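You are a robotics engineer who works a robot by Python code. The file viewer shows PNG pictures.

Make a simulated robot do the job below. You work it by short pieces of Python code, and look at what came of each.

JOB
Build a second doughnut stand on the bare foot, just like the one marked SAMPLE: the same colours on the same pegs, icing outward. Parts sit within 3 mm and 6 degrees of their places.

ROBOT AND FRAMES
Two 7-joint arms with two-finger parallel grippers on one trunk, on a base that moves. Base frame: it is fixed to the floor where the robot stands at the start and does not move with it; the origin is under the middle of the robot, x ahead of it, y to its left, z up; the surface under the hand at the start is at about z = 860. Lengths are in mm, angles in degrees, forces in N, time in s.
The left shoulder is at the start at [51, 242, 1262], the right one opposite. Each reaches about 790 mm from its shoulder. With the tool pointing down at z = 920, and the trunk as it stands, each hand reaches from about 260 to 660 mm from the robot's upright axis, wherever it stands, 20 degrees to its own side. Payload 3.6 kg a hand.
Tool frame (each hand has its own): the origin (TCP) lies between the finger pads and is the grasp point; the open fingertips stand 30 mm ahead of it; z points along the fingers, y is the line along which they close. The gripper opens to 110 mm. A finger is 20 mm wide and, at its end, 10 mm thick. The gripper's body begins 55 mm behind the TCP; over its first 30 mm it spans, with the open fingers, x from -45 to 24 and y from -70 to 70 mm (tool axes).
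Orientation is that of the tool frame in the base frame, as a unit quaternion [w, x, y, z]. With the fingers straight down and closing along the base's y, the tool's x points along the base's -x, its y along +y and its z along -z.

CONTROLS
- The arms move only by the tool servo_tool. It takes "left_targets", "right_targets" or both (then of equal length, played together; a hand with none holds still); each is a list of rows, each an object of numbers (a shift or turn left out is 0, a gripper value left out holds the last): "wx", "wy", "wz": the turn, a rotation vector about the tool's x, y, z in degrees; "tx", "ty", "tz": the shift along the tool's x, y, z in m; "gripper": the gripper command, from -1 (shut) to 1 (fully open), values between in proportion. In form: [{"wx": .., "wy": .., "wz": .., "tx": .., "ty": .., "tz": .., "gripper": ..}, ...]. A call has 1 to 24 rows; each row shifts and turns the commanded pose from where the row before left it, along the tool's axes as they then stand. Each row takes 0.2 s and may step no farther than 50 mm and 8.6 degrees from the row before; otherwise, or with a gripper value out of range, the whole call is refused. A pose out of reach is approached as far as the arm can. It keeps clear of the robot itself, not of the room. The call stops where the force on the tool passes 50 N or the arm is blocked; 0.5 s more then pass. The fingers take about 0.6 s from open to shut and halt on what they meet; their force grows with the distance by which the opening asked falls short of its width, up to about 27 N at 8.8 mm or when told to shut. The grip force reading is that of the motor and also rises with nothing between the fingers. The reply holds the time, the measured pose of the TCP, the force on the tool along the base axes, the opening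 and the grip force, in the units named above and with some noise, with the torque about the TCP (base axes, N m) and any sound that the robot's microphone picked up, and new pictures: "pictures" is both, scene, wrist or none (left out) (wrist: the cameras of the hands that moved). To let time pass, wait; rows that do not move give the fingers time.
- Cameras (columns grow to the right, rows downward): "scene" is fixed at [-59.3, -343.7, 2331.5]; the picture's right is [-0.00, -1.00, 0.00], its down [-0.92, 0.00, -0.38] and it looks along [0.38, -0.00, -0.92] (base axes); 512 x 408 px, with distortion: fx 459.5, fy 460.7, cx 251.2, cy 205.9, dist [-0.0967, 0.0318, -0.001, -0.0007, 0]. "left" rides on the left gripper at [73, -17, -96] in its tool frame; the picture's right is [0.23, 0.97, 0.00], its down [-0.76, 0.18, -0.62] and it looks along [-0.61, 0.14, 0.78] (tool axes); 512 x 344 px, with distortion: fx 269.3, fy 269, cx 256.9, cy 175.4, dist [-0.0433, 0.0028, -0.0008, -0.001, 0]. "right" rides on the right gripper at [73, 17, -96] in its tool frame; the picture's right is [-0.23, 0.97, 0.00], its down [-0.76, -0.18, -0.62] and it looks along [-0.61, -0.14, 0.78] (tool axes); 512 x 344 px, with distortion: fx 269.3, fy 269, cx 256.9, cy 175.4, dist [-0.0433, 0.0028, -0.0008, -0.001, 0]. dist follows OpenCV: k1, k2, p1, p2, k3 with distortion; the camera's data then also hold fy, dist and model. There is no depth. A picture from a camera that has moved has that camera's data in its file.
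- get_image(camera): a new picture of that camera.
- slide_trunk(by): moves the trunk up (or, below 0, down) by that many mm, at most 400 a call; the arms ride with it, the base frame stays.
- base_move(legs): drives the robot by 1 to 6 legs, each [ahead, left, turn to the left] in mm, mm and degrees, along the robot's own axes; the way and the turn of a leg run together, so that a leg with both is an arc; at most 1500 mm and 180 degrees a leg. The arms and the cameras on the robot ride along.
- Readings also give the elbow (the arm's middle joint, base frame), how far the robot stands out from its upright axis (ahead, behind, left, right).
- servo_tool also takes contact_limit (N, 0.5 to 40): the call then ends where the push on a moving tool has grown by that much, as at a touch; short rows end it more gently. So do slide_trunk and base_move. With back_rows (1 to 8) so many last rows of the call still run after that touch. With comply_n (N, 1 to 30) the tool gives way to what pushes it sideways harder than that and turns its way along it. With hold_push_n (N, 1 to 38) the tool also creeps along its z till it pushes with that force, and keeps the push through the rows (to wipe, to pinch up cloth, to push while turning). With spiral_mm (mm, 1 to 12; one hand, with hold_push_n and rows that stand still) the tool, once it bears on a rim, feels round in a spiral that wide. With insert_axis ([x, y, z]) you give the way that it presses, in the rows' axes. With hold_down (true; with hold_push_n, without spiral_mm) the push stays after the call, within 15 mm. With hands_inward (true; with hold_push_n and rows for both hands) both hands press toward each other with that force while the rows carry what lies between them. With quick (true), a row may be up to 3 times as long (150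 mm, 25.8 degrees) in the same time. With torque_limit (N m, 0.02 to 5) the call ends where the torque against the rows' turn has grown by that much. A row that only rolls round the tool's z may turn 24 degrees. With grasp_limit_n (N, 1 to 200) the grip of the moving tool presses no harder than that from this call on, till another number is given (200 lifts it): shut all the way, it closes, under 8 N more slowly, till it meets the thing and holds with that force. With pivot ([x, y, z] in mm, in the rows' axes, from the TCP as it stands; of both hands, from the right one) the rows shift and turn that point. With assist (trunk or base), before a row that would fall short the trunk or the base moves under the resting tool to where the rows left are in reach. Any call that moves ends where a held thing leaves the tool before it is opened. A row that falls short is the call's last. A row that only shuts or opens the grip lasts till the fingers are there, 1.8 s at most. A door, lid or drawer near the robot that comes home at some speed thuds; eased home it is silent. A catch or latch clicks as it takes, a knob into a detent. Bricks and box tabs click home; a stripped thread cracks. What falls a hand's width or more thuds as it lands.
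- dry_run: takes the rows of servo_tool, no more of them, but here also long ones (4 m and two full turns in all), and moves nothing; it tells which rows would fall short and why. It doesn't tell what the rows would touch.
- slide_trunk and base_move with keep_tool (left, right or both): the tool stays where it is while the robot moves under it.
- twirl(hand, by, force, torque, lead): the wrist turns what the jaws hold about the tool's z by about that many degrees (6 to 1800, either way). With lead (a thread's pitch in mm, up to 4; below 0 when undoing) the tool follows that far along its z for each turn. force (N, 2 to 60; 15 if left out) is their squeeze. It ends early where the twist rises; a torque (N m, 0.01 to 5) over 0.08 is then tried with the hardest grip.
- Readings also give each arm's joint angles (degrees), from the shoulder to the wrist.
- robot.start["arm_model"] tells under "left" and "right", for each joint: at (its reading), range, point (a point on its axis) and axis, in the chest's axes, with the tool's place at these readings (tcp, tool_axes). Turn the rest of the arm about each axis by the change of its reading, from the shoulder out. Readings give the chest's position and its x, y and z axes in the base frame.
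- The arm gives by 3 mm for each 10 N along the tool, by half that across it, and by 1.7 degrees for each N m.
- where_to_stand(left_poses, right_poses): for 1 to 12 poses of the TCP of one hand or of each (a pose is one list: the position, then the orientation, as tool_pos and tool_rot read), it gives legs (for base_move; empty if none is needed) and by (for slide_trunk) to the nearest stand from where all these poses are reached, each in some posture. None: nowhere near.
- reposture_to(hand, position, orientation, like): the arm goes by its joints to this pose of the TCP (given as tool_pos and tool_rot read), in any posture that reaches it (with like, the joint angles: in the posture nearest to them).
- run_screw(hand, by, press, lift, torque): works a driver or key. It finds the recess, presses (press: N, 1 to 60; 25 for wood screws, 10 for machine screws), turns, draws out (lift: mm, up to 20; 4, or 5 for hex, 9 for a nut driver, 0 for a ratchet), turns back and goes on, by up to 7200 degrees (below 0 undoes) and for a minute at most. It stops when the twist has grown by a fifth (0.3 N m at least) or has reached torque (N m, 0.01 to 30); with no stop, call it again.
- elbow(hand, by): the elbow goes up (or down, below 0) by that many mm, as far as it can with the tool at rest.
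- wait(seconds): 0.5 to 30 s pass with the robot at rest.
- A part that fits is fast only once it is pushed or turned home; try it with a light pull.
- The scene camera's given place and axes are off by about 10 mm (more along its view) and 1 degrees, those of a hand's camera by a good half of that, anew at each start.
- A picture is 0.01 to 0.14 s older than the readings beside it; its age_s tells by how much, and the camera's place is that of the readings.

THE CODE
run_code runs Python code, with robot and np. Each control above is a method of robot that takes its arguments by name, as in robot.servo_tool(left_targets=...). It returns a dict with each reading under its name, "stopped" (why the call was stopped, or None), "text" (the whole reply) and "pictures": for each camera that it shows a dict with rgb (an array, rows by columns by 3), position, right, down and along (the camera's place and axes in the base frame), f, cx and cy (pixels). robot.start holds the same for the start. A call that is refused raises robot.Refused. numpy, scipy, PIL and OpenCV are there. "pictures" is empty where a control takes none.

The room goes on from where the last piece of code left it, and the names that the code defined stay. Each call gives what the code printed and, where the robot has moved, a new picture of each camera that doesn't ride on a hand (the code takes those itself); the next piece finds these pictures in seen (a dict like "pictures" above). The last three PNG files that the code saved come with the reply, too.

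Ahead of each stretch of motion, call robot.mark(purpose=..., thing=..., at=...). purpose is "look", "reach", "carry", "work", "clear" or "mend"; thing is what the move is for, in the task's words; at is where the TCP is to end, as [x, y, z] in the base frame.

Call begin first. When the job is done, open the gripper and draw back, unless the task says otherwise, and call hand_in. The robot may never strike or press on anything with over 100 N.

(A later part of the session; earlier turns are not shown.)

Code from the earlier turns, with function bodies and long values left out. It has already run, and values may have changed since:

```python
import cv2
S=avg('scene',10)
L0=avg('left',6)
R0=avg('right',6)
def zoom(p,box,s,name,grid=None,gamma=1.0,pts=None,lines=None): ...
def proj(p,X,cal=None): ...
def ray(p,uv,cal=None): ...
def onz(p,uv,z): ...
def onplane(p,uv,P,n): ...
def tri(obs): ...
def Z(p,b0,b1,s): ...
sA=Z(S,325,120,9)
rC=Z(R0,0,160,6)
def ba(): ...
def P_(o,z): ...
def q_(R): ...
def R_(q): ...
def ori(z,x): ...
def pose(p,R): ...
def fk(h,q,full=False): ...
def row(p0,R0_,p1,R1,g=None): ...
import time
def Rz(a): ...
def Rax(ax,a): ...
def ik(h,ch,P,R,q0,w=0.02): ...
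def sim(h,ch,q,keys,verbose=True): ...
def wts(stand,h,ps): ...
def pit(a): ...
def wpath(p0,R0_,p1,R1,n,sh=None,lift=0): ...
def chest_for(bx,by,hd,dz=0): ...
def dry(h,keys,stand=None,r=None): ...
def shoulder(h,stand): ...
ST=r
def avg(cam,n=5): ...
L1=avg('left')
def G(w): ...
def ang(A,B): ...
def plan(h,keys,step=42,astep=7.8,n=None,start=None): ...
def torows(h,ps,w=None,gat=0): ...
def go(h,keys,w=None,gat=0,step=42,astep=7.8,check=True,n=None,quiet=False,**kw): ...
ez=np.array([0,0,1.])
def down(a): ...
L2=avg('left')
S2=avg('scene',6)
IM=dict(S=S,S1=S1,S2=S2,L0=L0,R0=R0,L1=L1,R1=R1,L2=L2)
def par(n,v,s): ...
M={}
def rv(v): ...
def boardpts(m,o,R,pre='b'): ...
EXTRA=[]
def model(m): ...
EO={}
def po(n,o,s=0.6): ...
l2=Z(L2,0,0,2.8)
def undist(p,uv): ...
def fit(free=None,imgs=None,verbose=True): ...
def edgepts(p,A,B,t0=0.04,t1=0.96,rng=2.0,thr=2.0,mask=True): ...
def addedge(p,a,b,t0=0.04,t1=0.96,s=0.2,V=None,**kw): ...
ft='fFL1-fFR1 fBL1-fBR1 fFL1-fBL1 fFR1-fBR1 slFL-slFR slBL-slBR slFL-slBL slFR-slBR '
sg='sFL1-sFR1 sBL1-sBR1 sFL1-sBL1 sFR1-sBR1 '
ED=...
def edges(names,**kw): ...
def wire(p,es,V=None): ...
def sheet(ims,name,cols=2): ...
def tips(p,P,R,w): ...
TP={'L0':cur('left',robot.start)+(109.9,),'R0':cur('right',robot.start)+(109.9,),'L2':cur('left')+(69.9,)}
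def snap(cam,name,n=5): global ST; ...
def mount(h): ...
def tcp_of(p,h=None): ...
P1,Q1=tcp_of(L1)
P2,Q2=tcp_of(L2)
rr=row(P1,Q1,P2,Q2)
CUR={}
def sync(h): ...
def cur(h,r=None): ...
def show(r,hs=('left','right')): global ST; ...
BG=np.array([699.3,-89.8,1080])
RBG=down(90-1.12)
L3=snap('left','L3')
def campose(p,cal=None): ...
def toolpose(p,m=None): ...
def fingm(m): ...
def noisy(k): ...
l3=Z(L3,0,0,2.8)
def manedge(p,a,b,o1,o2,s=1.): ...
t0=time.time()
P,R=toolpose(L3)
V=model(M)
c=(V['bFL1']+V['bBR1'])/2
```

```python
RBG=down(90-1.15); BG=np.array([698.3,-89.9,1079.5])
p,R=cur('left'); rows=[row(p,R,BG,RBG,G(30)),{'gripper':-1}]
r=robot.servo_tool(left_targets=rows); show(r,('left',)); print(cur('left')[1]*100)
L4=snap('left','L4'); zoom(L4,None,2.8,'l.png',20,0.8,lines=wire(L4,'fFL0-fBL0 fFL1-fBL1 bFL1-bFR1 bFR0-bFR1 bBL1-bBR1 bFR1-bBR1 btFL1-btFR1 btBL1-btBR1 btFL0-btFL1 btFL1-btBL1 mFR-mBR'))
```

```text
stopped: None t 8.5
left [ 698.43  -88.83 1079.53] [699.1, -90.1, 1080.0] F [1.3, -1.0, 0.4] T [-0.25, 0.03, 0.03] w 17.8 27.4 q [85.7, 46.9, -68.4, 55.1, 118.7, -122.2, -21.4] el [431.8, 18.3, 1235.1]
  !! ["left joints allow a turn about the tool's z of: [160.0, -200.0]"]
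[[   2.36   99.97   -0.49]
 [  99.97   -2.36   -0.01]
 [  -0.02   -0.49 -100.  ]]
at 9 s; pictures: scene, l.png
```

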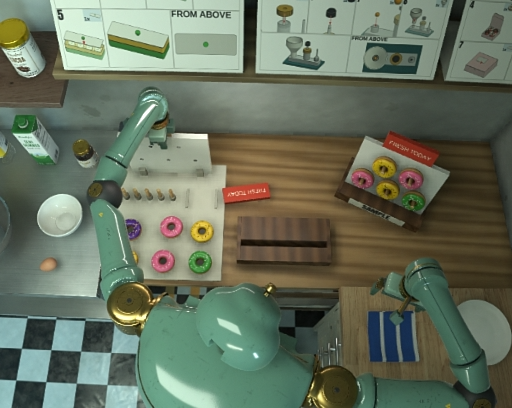

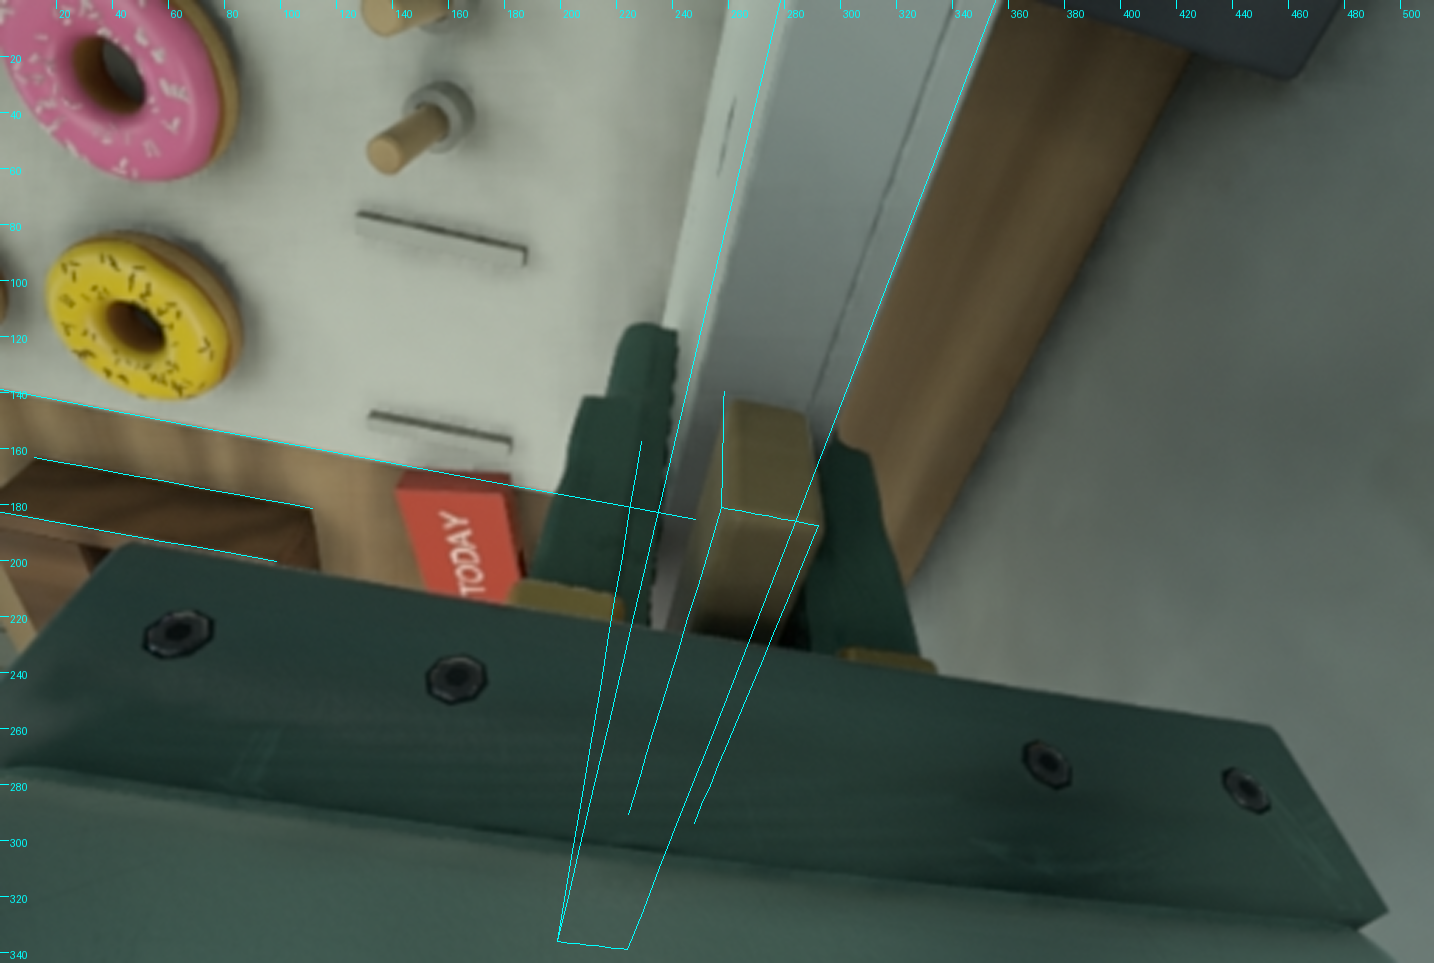

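```python
par('smp',[584,-817,-26.5,15,205],[30,30,10,10,30]); par('ssg',[0,22],[5,5])
def smpframe(m):
    x,y,a,l,Lv=m['smp']; R=rv([0,0,a])@rv([0,l,0]); return np.array([x,y,m['foot'][3]]),R
def smpm(m):
    o,R=smpframe(m); W,H,T=m['brdd'][:3]; Lv=m['smp'][4]; Ls,Hs=m['signd']; g,Ts=m['ssg']
    V=boardpts(m,o+R@[0,0,Lv-H],R,'S')
    for sn,s in (('L',1),('R',-1)):
        V['SF'+sn+'f']=o+R@[0,s*W/2,0]
        for fn,f in (('F',-1),('B',1)):
            for zn in (0,1): V['Ss%s%s%d'%(fn,sn,zn)]=o+R@[T/2+f*Ts/2,s*Ls/2,Lv+zn*(Hs+g)]
    return V
EXTRA.append(smpm)
for k,o in [('SBL1',sA(366,140)),('SFL1',sA(355,170)),('SBR1',sA(1128,463)),('SFR1',sA(1118,500)),('SFLf',sA(178,550)),('SFRf',sA(862,855)),('SFRf',rC(35,281)),('SsBL1',sA(585,95)),('SsFL1',sA(573,125)),('SsBR1',sA(1035,285)),('SsFR1',sA(1025,315)),('SsFL0',sA(518,236)),('SsFR0',sA(955,424))]: po(k,o,.5)
manedge(R0,'SsFL0','SsFR0',rC(0,965),rC(72,974),.5); manedge(R0,'SFLf','SFRf',rC(40,282),rC(515,362),.5); manedge(R0,'SFRf','SFR1',rC(35,281),rC(0,335),.8)
fit(['smp','ssg'],['S','R0'],False)
ED['S']+=' SFLf-SFL1 SFRf-SFR1:.25:.95 SBL1-SBR1:.02:.2 SBR1-SBL1:.02:.17 SsFL0-SsFR0 SsBL1-SsBR1 SsFL1-SsFR1 SsFL0-SsFL1 SsFR0-SsFR1 SFLf-SFRf:.01:.14 SFRf-SFLf:.01:.16'
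edges(['S']); fit(['smp','ssg'],['S','R0'])
o,R=smpframe(M); V=model(M)
X=tri([sA(555,675),rC(288,478)]); print('peg tip',R.T@(X-o),'hole',R.T@(V['Sh4']-o))
for i,t in enumerate([(520,468),(763,582),(323,572),(555,675),(787,782)]):
    print(i+1,[R.T@(onplane(*sA(*t),o-R[:,0]*d,R[:,0])-V['Sh%d'%(i+1)]) for d in (40,50)])
zoom(S,(325,120,460,240),9,'s.png',10,0.7,lines=wire(S,'SFLf-SFL1 SFRf-SFR1 SBL1-SBR1 SsFL0-SsFR0 SsBL1-SsBR1')+[proj(S,np.array([V['Sh%d'%i],V['Sh%d'%i]-50*R[:,0]])) for i in range(1,6)])
zoom(R0,(0,160,170,344),6,'r.png',10,0.7,lines=[proj(R0,np.array([V['Sh%d'%i],V['Sh%d'%i]-50*R[:,0]])) for i in range(1,6)])
```

```text
no edge S SFRf SFLf
  pt bFR0 R0 [-0.05  1.1 ]
  edge R0 fFL1 fBL1 [0.97 0.22]
  edge R0 sFR1 sBR1 [ 0.06 -0.62]
  edge R0 SFRf SFR1 [-0.6  -0.87]
  edge S bFR0 bFR1 [0.66 0.65]
  edge S SsFL0 SsFL1 [-0.47 -0.77]
cost 42.4 226
smp [ 582.72 -816.67  -26.09   14.97  208.13] +- [0.49 0.37 0.13 0.26 0.53]
ssg [-0.44 16.63] +- [0.57 0.76]
peg tip [-44.82  -0.53  67.95] hole [-0.   -0.   68.85]
1 [array([-40.  ,  -0.25,  -4.81]), array([-50.  ,   0.69,   4.72])]
2 [array([-40.  ,  -1.75,  -8.31]), array([-50.  ,   0.05,   1.26])]
3 [array([-40.  ,  -0.92,  -6.06]), array([-50.  ,  -0.39,   4.28])]
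4 [array([-40.  ,  -1.7 ,  -6.49]), array([-50.  ,  -0.32,   3.85])]
5 [array([-40.  ,  -2.42,  -8.6 ]), array([-50.  ,  -0.19,   1.76])]
at 9 s; pictures: s.png, r.png
```

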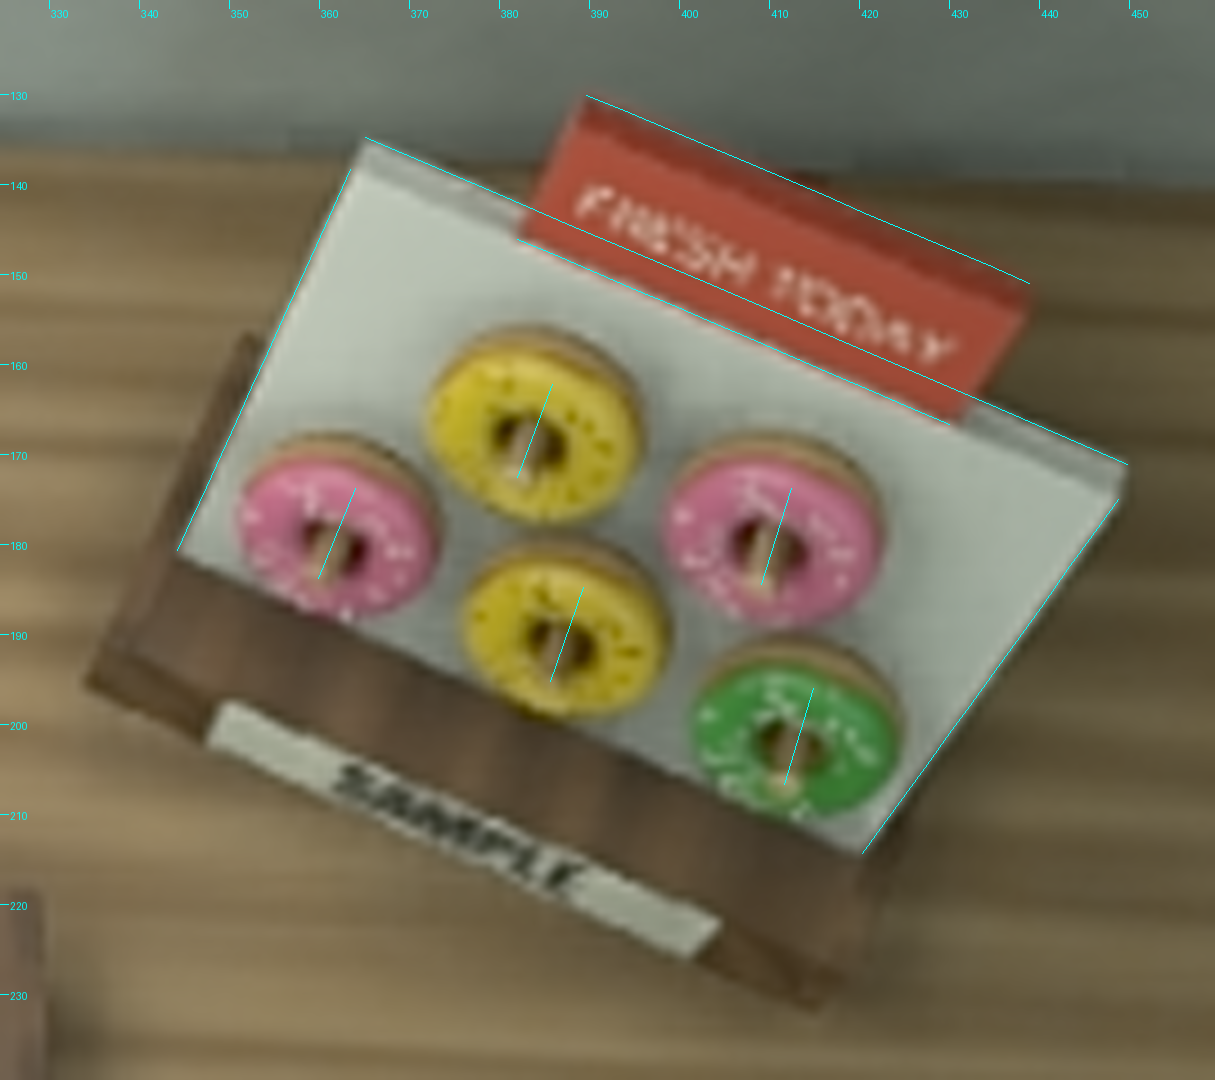

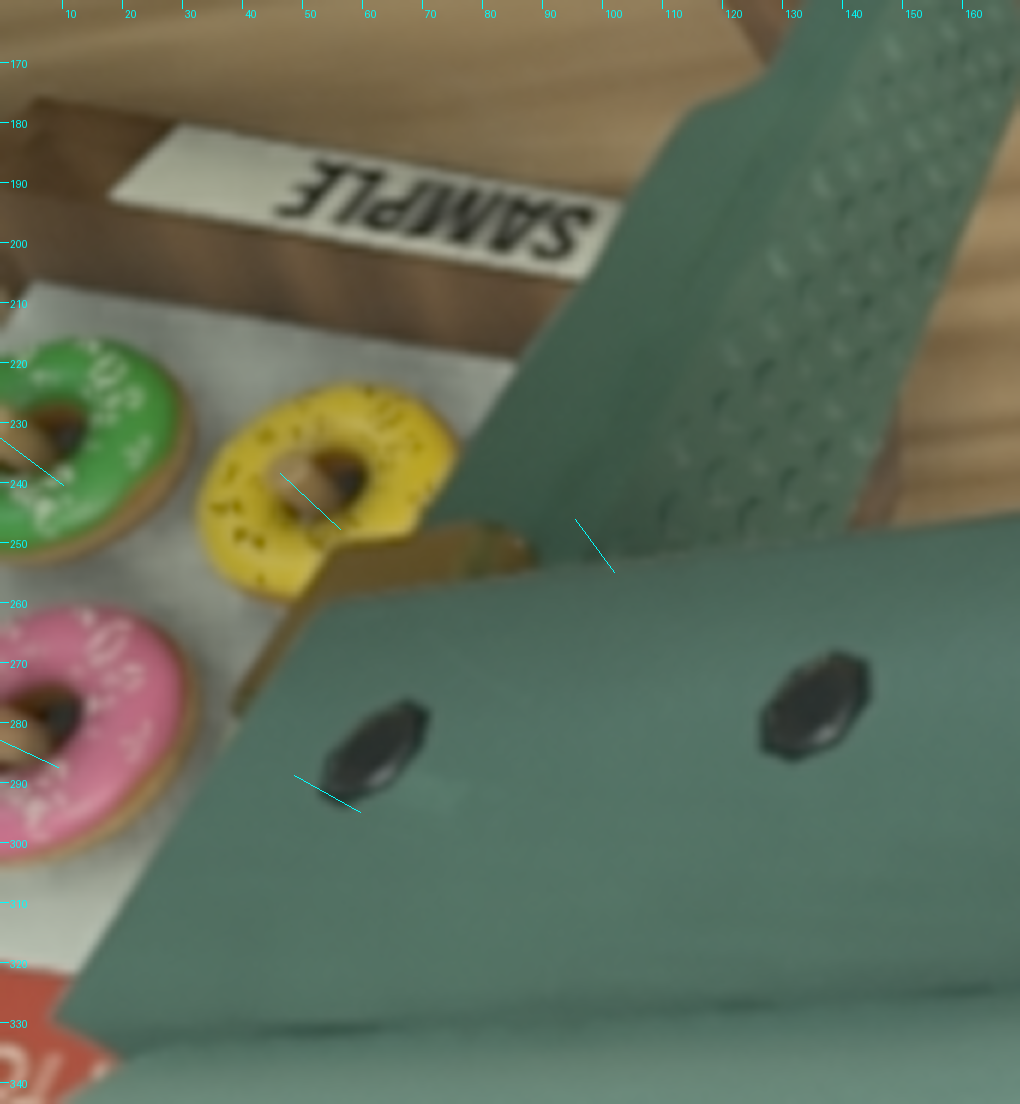

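```python
YAW=-1.15; Rw=Rz(YAW); ex=Rw[:,0]; ey=Rw[:,1]; RS=Rw@rv([0,15,0]); IN=RS[:,0]; UP=RS[:,2]
V=model(M); SC=(V['slFL']+V['slBR'])/2; print('slot centre',SC)
P,R=toolpose(L4); Rb_=rv(M['brd'][3:]); top=(V['bFL1']+V['bBR1'])/2
print('board top in tool',R.T@(top-P),'axes',R.T@Rb_*100)
RBP=ori(-UP,ey)
def tcp_board(h_above,dy=0,dx=0): return SC+UP*(h_above+214.5)+ey*(0.5+dy)+IN*dx
print(tcp_board(25),tcp_board(-30))
robot.mark(purpose='carry',thing='board of the doughnut stand',at=tcp_board(-30).round().tolist())
p,R=cur('left')
r=go('left',[(p+[0,0,48],R)],step=16)
S3=snap('scene','S3',3); zoom(S3,(100,80,280,220),6,'s.png',10,0.9)
```

```text
slot centre [ 418.55 -473.81  903.03]
board top in tool [ -1.03  -0.32 -21.76] axes [[   0.35  100.     -0.1 ]
 [ 100.     -0.35   -0.71]
 [  -0.71   -0.1  -100.  ]]
[ 480.53 -474.56 1134.36] [ 466.3  -474.27 1081.24]
stopped: None t 10.5
left [ 700.53  -84.76 1126.52] [700.4, -85.0, 1126.1] F [-0.6, 0.0, -5.2] T [0.02, 0.01, -0.01] w 17.8 26.7 q [91.7, 46.3, -69.1, 53.4, 123.9, -130.4, -17.3] el [434.2, 15.3, 1257.0]
  !! ["left joints allow a turn about the tool's z of: [170.0, -200.0]"]
  rows 4 miss [ 2.11  4.07 -1.01] 0.4 []
at 10 s; pictures: scene, s.png
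```

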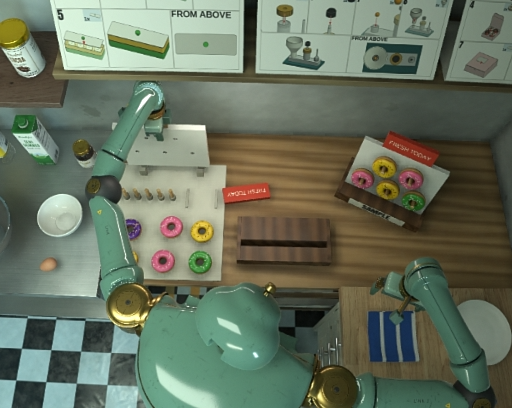

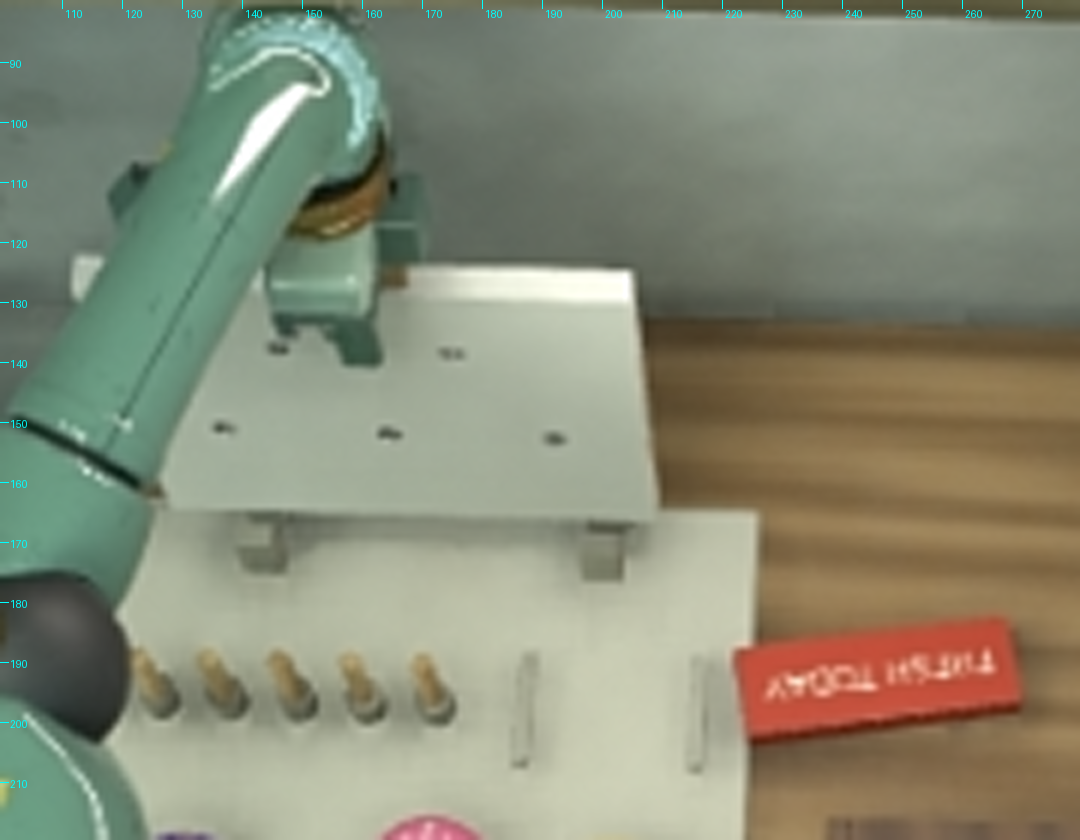

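```python
Rmid=ori(-(Rw@rv([0,7,0]))[:,2],ey)
r=go('left',[([655,-135,1168],ori(-(Rw@rv([0,1,0]))[:,2],ey)),([575,-330,1172],Rmid),(tcp_board(45)+[3,10,0],RBP),(tcp_board(16),RBP)],step=36)
S4=snap('scene','S4',8); L5=snap('left','L5'); R5=snap('right','R5')
P,R=toolpose(L5); P4,R4=toolpose(L4)
Rh=R@R4.T@rv(M['brd'][3:]); oh=P+R@R4.T@(M['brd'][:3]-P4)
VV=dict(model(M)); VV.update(boardpts(M,oh,Rh,'c'))
for k in ('cFL0','cFR0','cBL0','cBR0'): VV[k]=VV[k]-7*Rh[:,2]
ce='cFL0-cFR0 cFL0-cFL1 cFR0-cFR1 cFL1-cFR1 cBL1-cBR1 cFR0-cBR0 slFL-slFR slBL-slBR slFL-slBL slFR-slBR'
zoom(S4,(220,165,355,280),9,'s.png',10,0.8,lines=wire(S4,ce,VV)); zoom(L5,None,2.8,'l.png',20,0.7,lines=wire(L5,ce,VV)[:1]+wire(L5,ce,VV)[5:]); zoom(R5,(340,30,512,230),5,'r.png',20,0.7,lines=wire(R5,ce,VV))
```

```text
stopped: stopped in row 6 (left hand): the held thing left the tool; the commanded pose is now the measured one t 11.9
left [ 624.11 -201.48 1171.9 ] [623.0, -202.6, 1170.9] F [-0.2, 0.0, -0.2] T [-0.02, -0.04, 0.03] w 0.1 19.7 q [100.0, 44.0, -79.2, 74.5, 142.6, -135.1, 12.5] el [438.8, 3.7, 1287.0]
  !! ["left joints allow a turn about the tool's z of: [200.0, -190.0]", 'stopped in row 6 (left hand): the held thing left the tool; the commanded pose is now the measured one']
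  rows 15 miss [145.9  273.03  46.23] 12.06 []
at 13 s; pictures: scene, s.png, l.png, r.png
```

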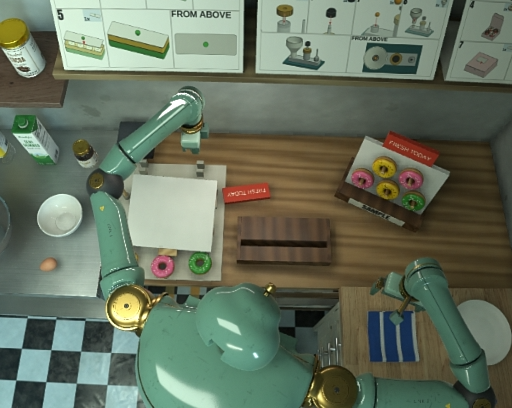

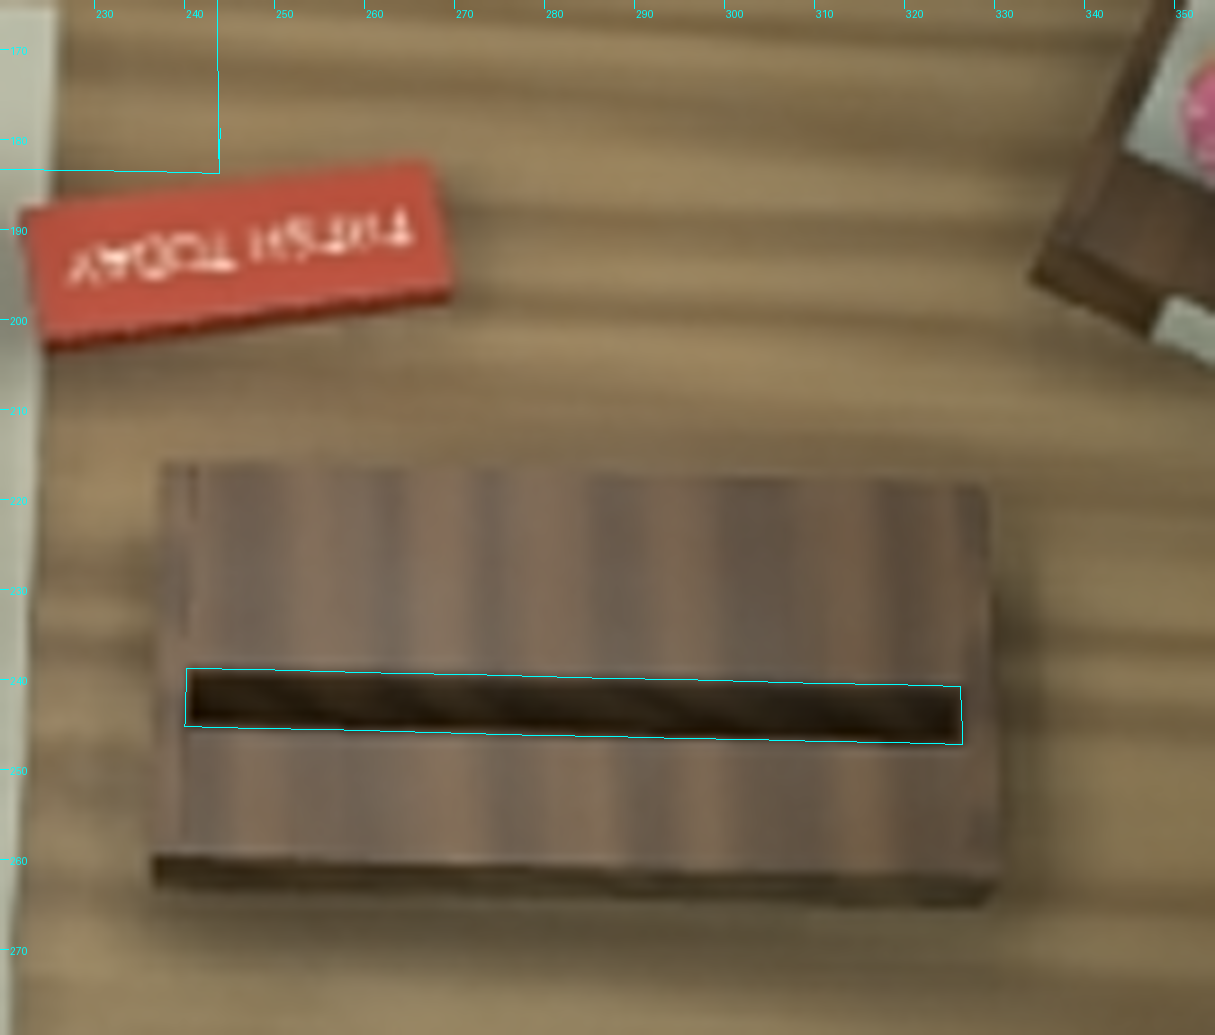

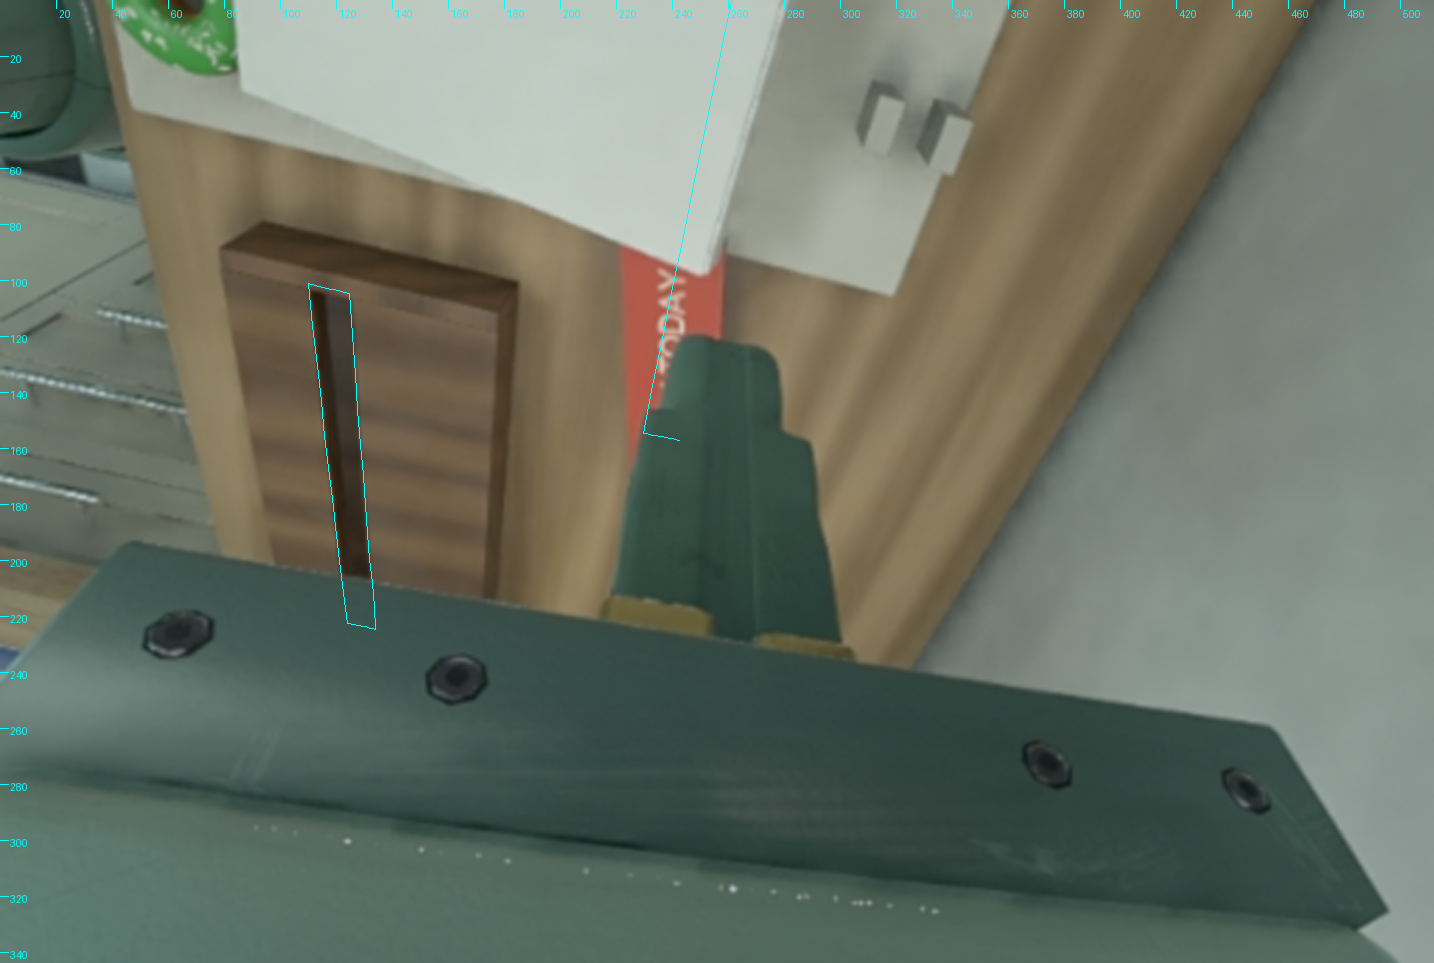

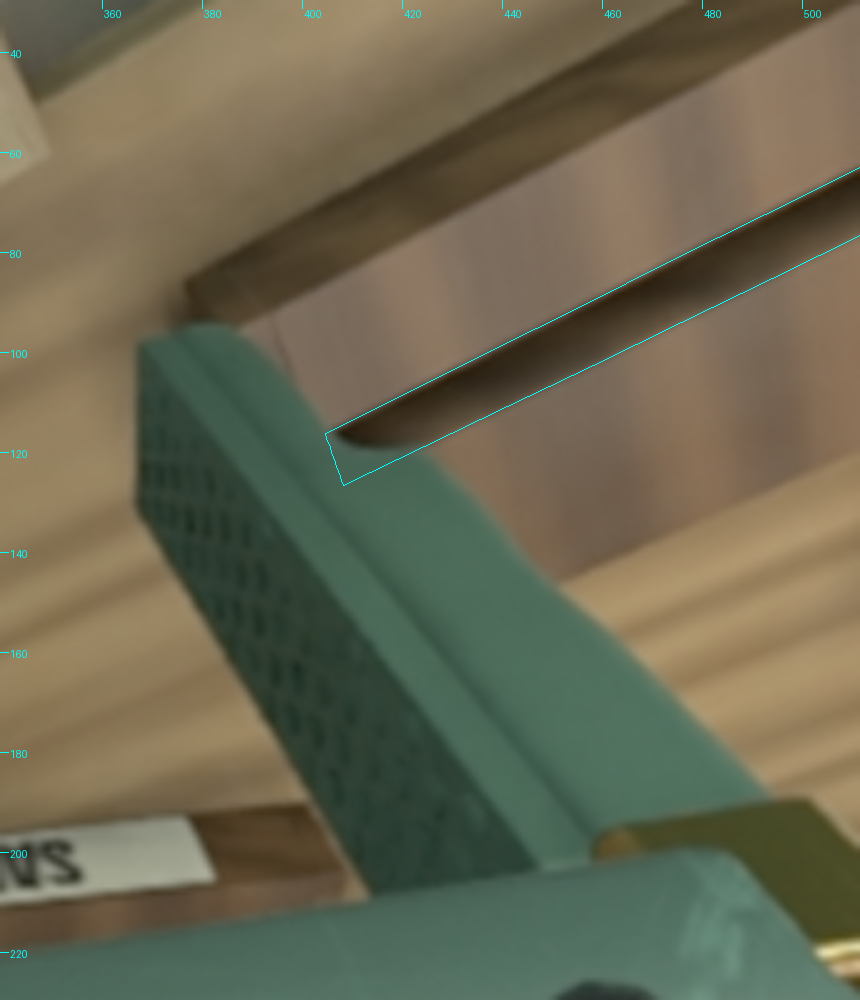

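```python
print(r['text'])
# board pose expected at S3 (after lift)
Rh=rv(M['brd'][3:]); oh=M['brd'][:3]+np.array([2.1,4.07,47.0])
VV=boardpts(M,oh,Rh,'c')
zoom(S3,(100,110,230,190),9,'r.png',10,0.9,lines=wire(S3,'cFL0-cFR0 cFL0-cFL1 cFR0-cFR1 cFL1-cFR1 cBL1-cBR1',VV),pts=proj(S3,np.array([VV['ch%d'%i] for i in range(1,6)])))
zoom(S4,(95,145,245,295),8,'s.png',10,1.2)
zoom(L5,(20,0,380,130),4,'l.png',10,1.3)
```

```text
time_s: 11.9
left_tool_pos: [623.0, -202.6, 1170.9]
left_tool_rot: [-0.017, 0.714, 0.7, -0.019]
left_wrist_force: [-0.2, 0.0, -0.2]
left_ft_torque: [-0.02, -0.04, 0.03]
left_gripper_width: 0.1
left_finger_force: 19.7
left_joint angles: [100.0, 44.0, -79.2, 74.5, 142.6, -135.1, 12.5]
left_elbow: [438.8, 3.7, 1287.0]
right_tool_pos: [184.1, -735.0, 1190.3]
right_tool_rot: [-0.001, 0.188, 0.982, 0.001]
right_wrist_force: [0.0, 0.8, 0.3]
right_ft_torque: [0.01, 0.0, 0.0]
right_gripper_width: 109.9
right_finger_force: 0.1
right_joint angles: [92.1, 76.6, -61.1, 127.7, 163.1, -143.9, 110.9]
right_elbow: [-55.7, -849.1, 1271.2]
left joints allow a turn about the tool's z of: [200.0, -190.0]
trunk travel left (down, up): [-377.0, 386.0]
robot x, y, heading: [1.7, -292.3, -21.7]
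stands out: [606.0, 318.0, 506.0, 610.0]
chest position: [33.0, -307.4, 1264.2]
chest axes: [[0.9254, -0.3686, -0.0881], [0.3701, 0.929, 0.0006], [0.0816, -0.0331, 0.9961]]
stopped in row 6 (left hand): the held thing left the tool; the commanded pose is now the measured one
at 13 s; pictures: r.png, s.png, l.png
```

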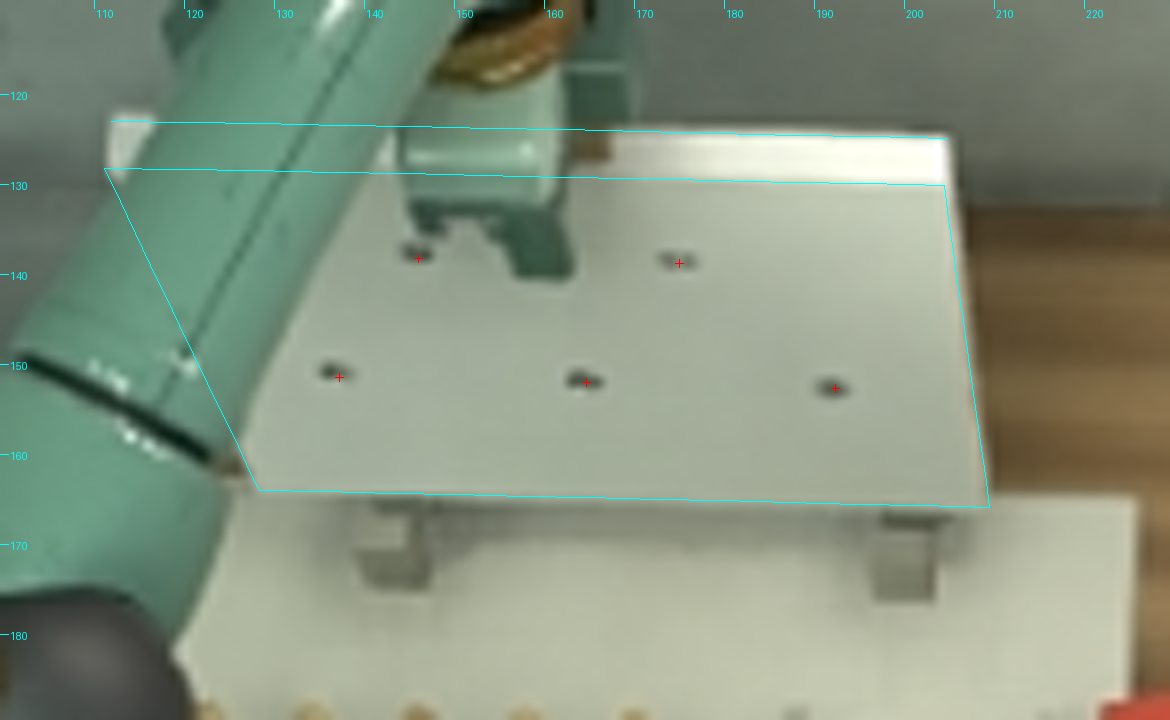

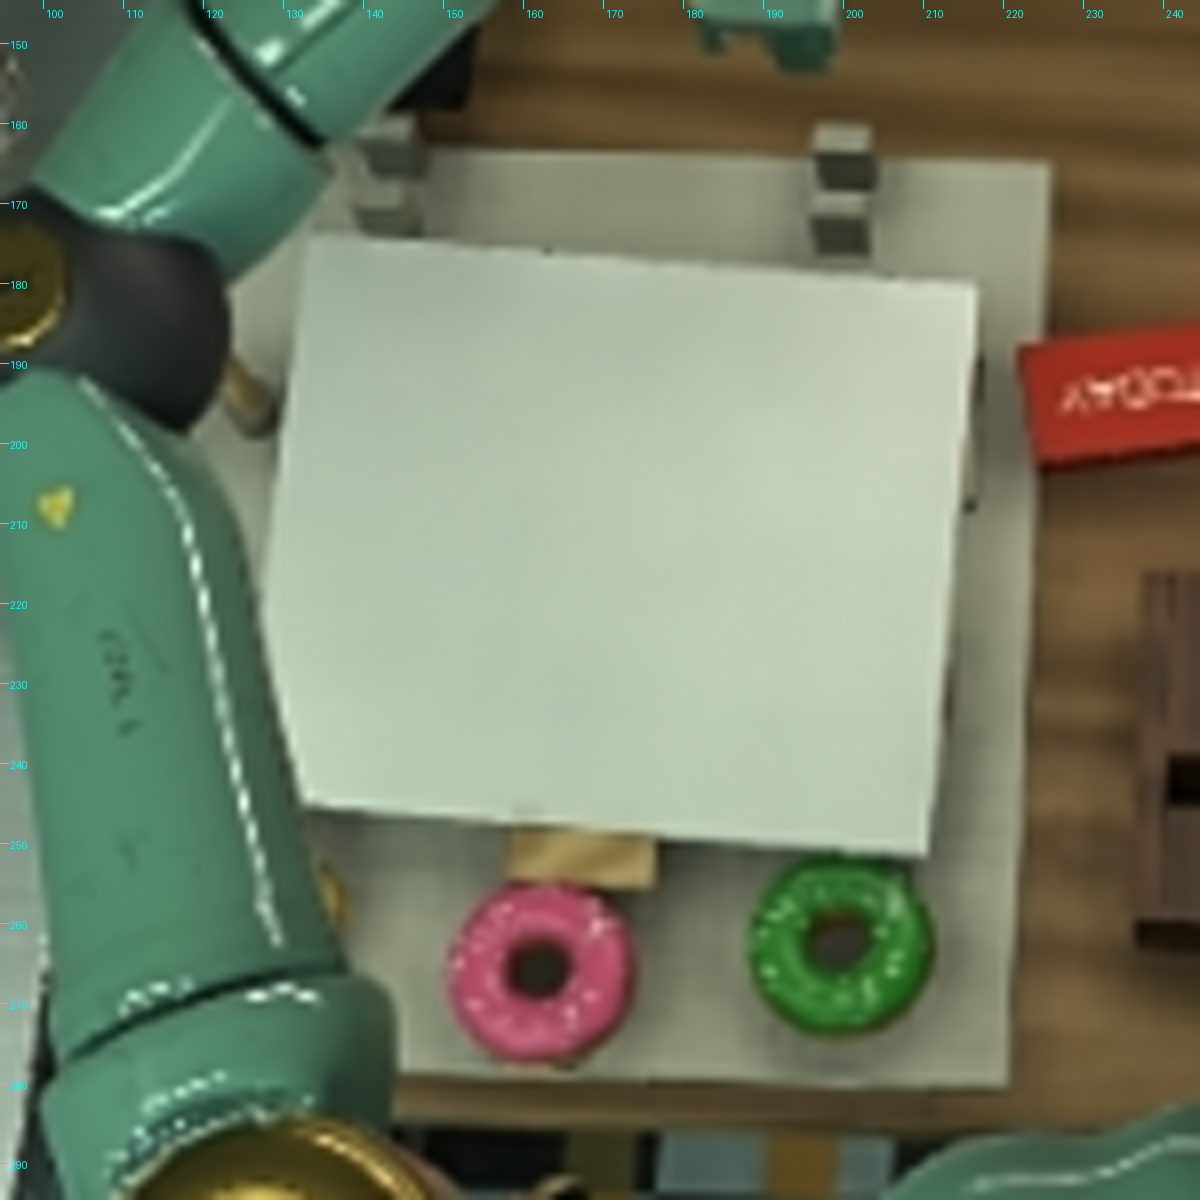

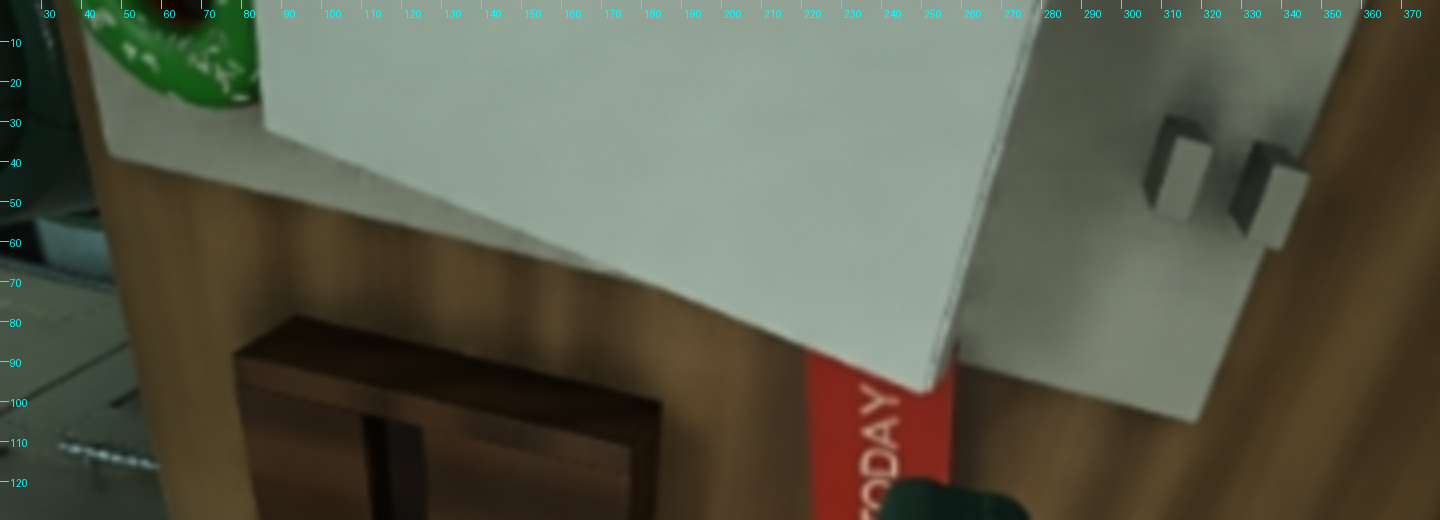

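```python
s4=Z(S4,95,145,8); l5=Z(L5,20,0,4)
R_f=rv([0,-106,0])
par('fal',[625,-105,945,0,0,0],[50,50,50,20,20,20]); par('Hb',[236],5)
def falframe(m): return m['fal'][:3], rv(m['fal'][3:])@R_f
def fullboard(m,o,R,pre):
    H=m['Hb'][0]; V=boardpts(m,o+R[:,2]*(H-m['brdd'][1]),R,pre)
    for k in ('FL0','FR0','BL0','BR0'): V[pre+k]=V[pre+k]-R[:,2]*(H-m['brdd'][1])
    return V
EXTRA.append(lambda m: fullboard(m,*falframe(m),'X'))
for k,o in [('XBL0',s4(310,236)),('XBR0',s4(978,285)),('XBR1',s4(927,857)),('XtBL1',s4(505,880)),('XtBR1',s4(654,889)),('XBR1',l5(265,129)),('XBR0',l5(921,393))]: po(k,o,.6)
ED['S4']='XBL0-XBR0 XBR0-XBR1 XBL1-XBR1:.1:.98 XBL0-XBL1:.02:.55'; ED['L5']='XBR0-XBR1 XBL1-XBR1:.8:.99 XFL0-XFR0:.6:.9 fFL1-fBL1 fFL0-fBL0 fFL1-fFR1:.02:.6 slBL-slBR:.02:.6 mBR-mFR:.02:.2'
fit(['fal','Hb'],['S4','L5'],False); edges(['S4','L5']); noisy('L5'); fit(['fal','Hb','n_L5'],['S4','L5'])
V=model(M); print({k:V[k] for k in ('XFL0','XFR0','XFL1','XFR1')}); print(falframe(M)[1]*100)
# gripper body
P,R=toolpose(L2)
for nm,o in dict(c1=l2(122,542),c2=l2(1275,727),c3=l2(1390,910),c4=l2(1358,928)).items():
    print(nm,[R.T@(onplane(*o,P+R[:,0]*x,R[:,0])-P) for x in (20,24)])
zoom(S2,(0,120,150,300),7,'s.png',10,0.9)
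zoom(S2,(360,245,470,345),9,'l.png',10,0.9)
```

```text
edge S4 XBL0 XBR0 [-0.66 -0.61]
cost 23.2 52
fal [ 628.25 -115.69  942.07    0.99    2.06   -4.1 ] +- [0.35 0.37 1.01 0.54 0.27 0.13]
Hb [232.65] +- [0.48]
n_L5 [ 0.26 -0.73 -0.44  0.17  0.    0.06] +- [0.34 0.31 0.36 0.04 0.04 0.04]
{'XFL0': array([638.31,  24.22, 944.31]), 'XFR0': array([ 618.18, -255.6 ,  939.84]), 'XFL1': array([413.13,  41.31, 888.39]), 'XFR1': array([ 393.  , -238.51,  883.92])}
[[-24.09   7.17 -96.79]
 [  0.18  99.73   7.35]
 [ 97.06   1.59 -24.03]]
c1 [array([ 20.  , -56.68, -52.46]), array([ 24.  , -53.64, -55.94])]
c2 [array([ 20.  ,  58.47, -52.4 ]), array([ 24.  ,  52.95, -55.88])]
c3 [array([ 20.  ,  58.57, -71.78]), array([ 24.  ,  53.05, -73.82])]
c4 [array([ 20.  ,  53.54, -73.63]), array([ 24.  ,  48.39, -75.53])]
at 13 s; pictures: s.png, l.png
```

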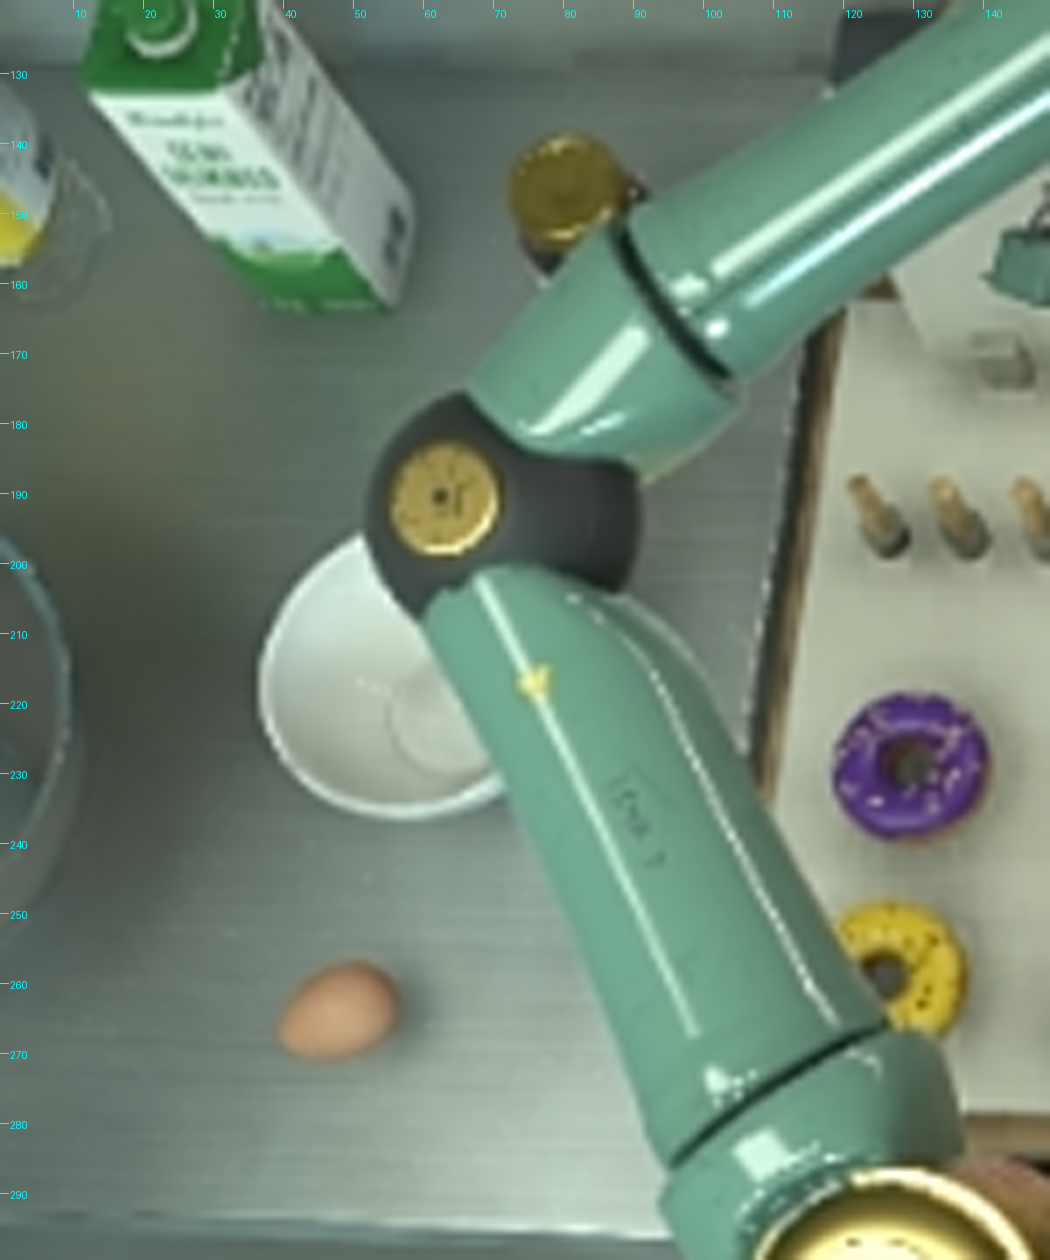

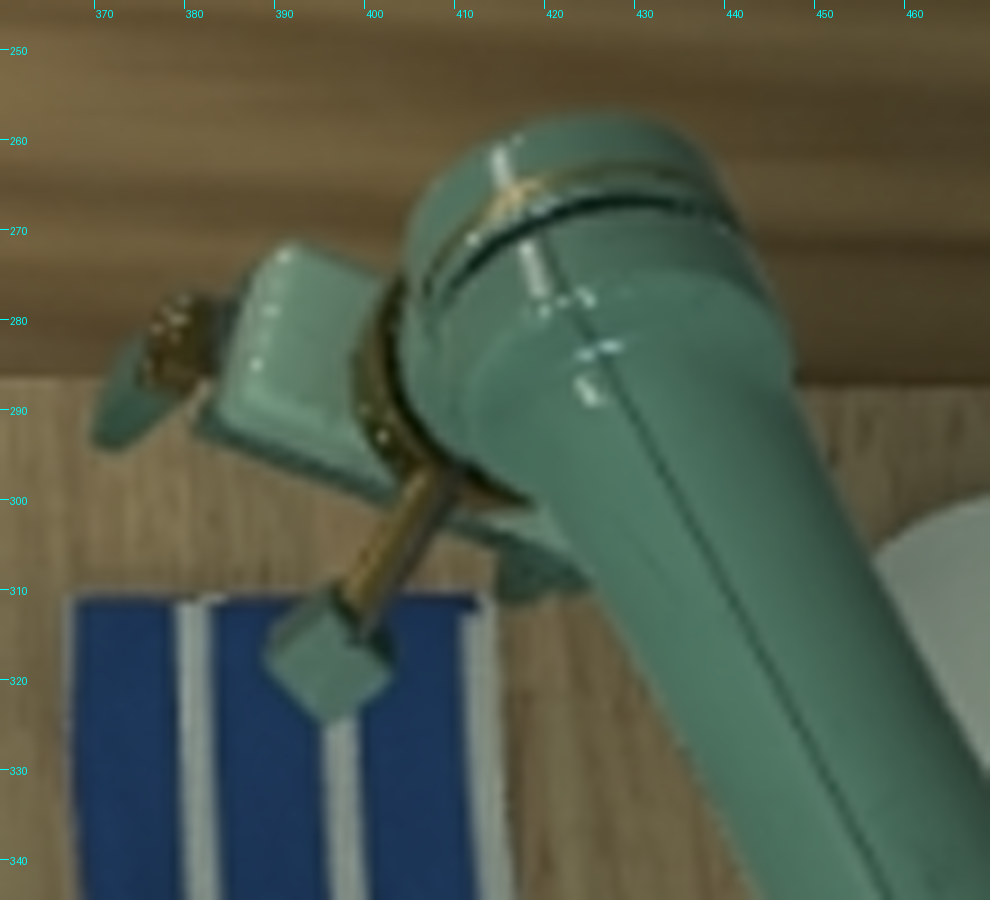

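```python
sheet([zoom(S4,(25,180,95,250),10,None,10,1.0),zoom(L0,(320,115,437,232),6,None,10,1.0)],'s.png')
V=model(M)
p,R=cur('right'); q=ST['right_joint angles']; A=np.array(ST['chest axes']).T; c=np.array(ST['chest position'])
print(A@fk('right',q,True)[2][5]+c, p-190*R[:,2])
def circ(c,r,n=(0,0,1),k=40):
    n=np.array(n,float); n/=np.linalg.norm(n); a=np.cross(n,[.3,.5,.1]); a/=np.linalg.norm(a); b=np.cross(n,a); t=np.linspace(0,2*np.pi,k)
    return np.array(c)+r*(np.outer(np.cos(t),a)+np.outer(np.sin(t),b))
o,_=campose(S4); w=p-190*R[:,2]; pl,Rl=cur('left'); wl=pl-190*Rl[:,2]
sheet([zoom(S4,(360,240,470,340),7,None,10,.8,lines=[proj(S4,circ(w,45,w-o))]),zoom(S4,(140,70,240,170),7,None,10,.8,lines=[proj(S4,circ(wl,45,wl-o))])],'l.png')
```

```text
[ 182.76 -733.45 1381.33] [ 182.74 -734.01 1379.66]
at 13 s; pictures: s.png, l.png
```

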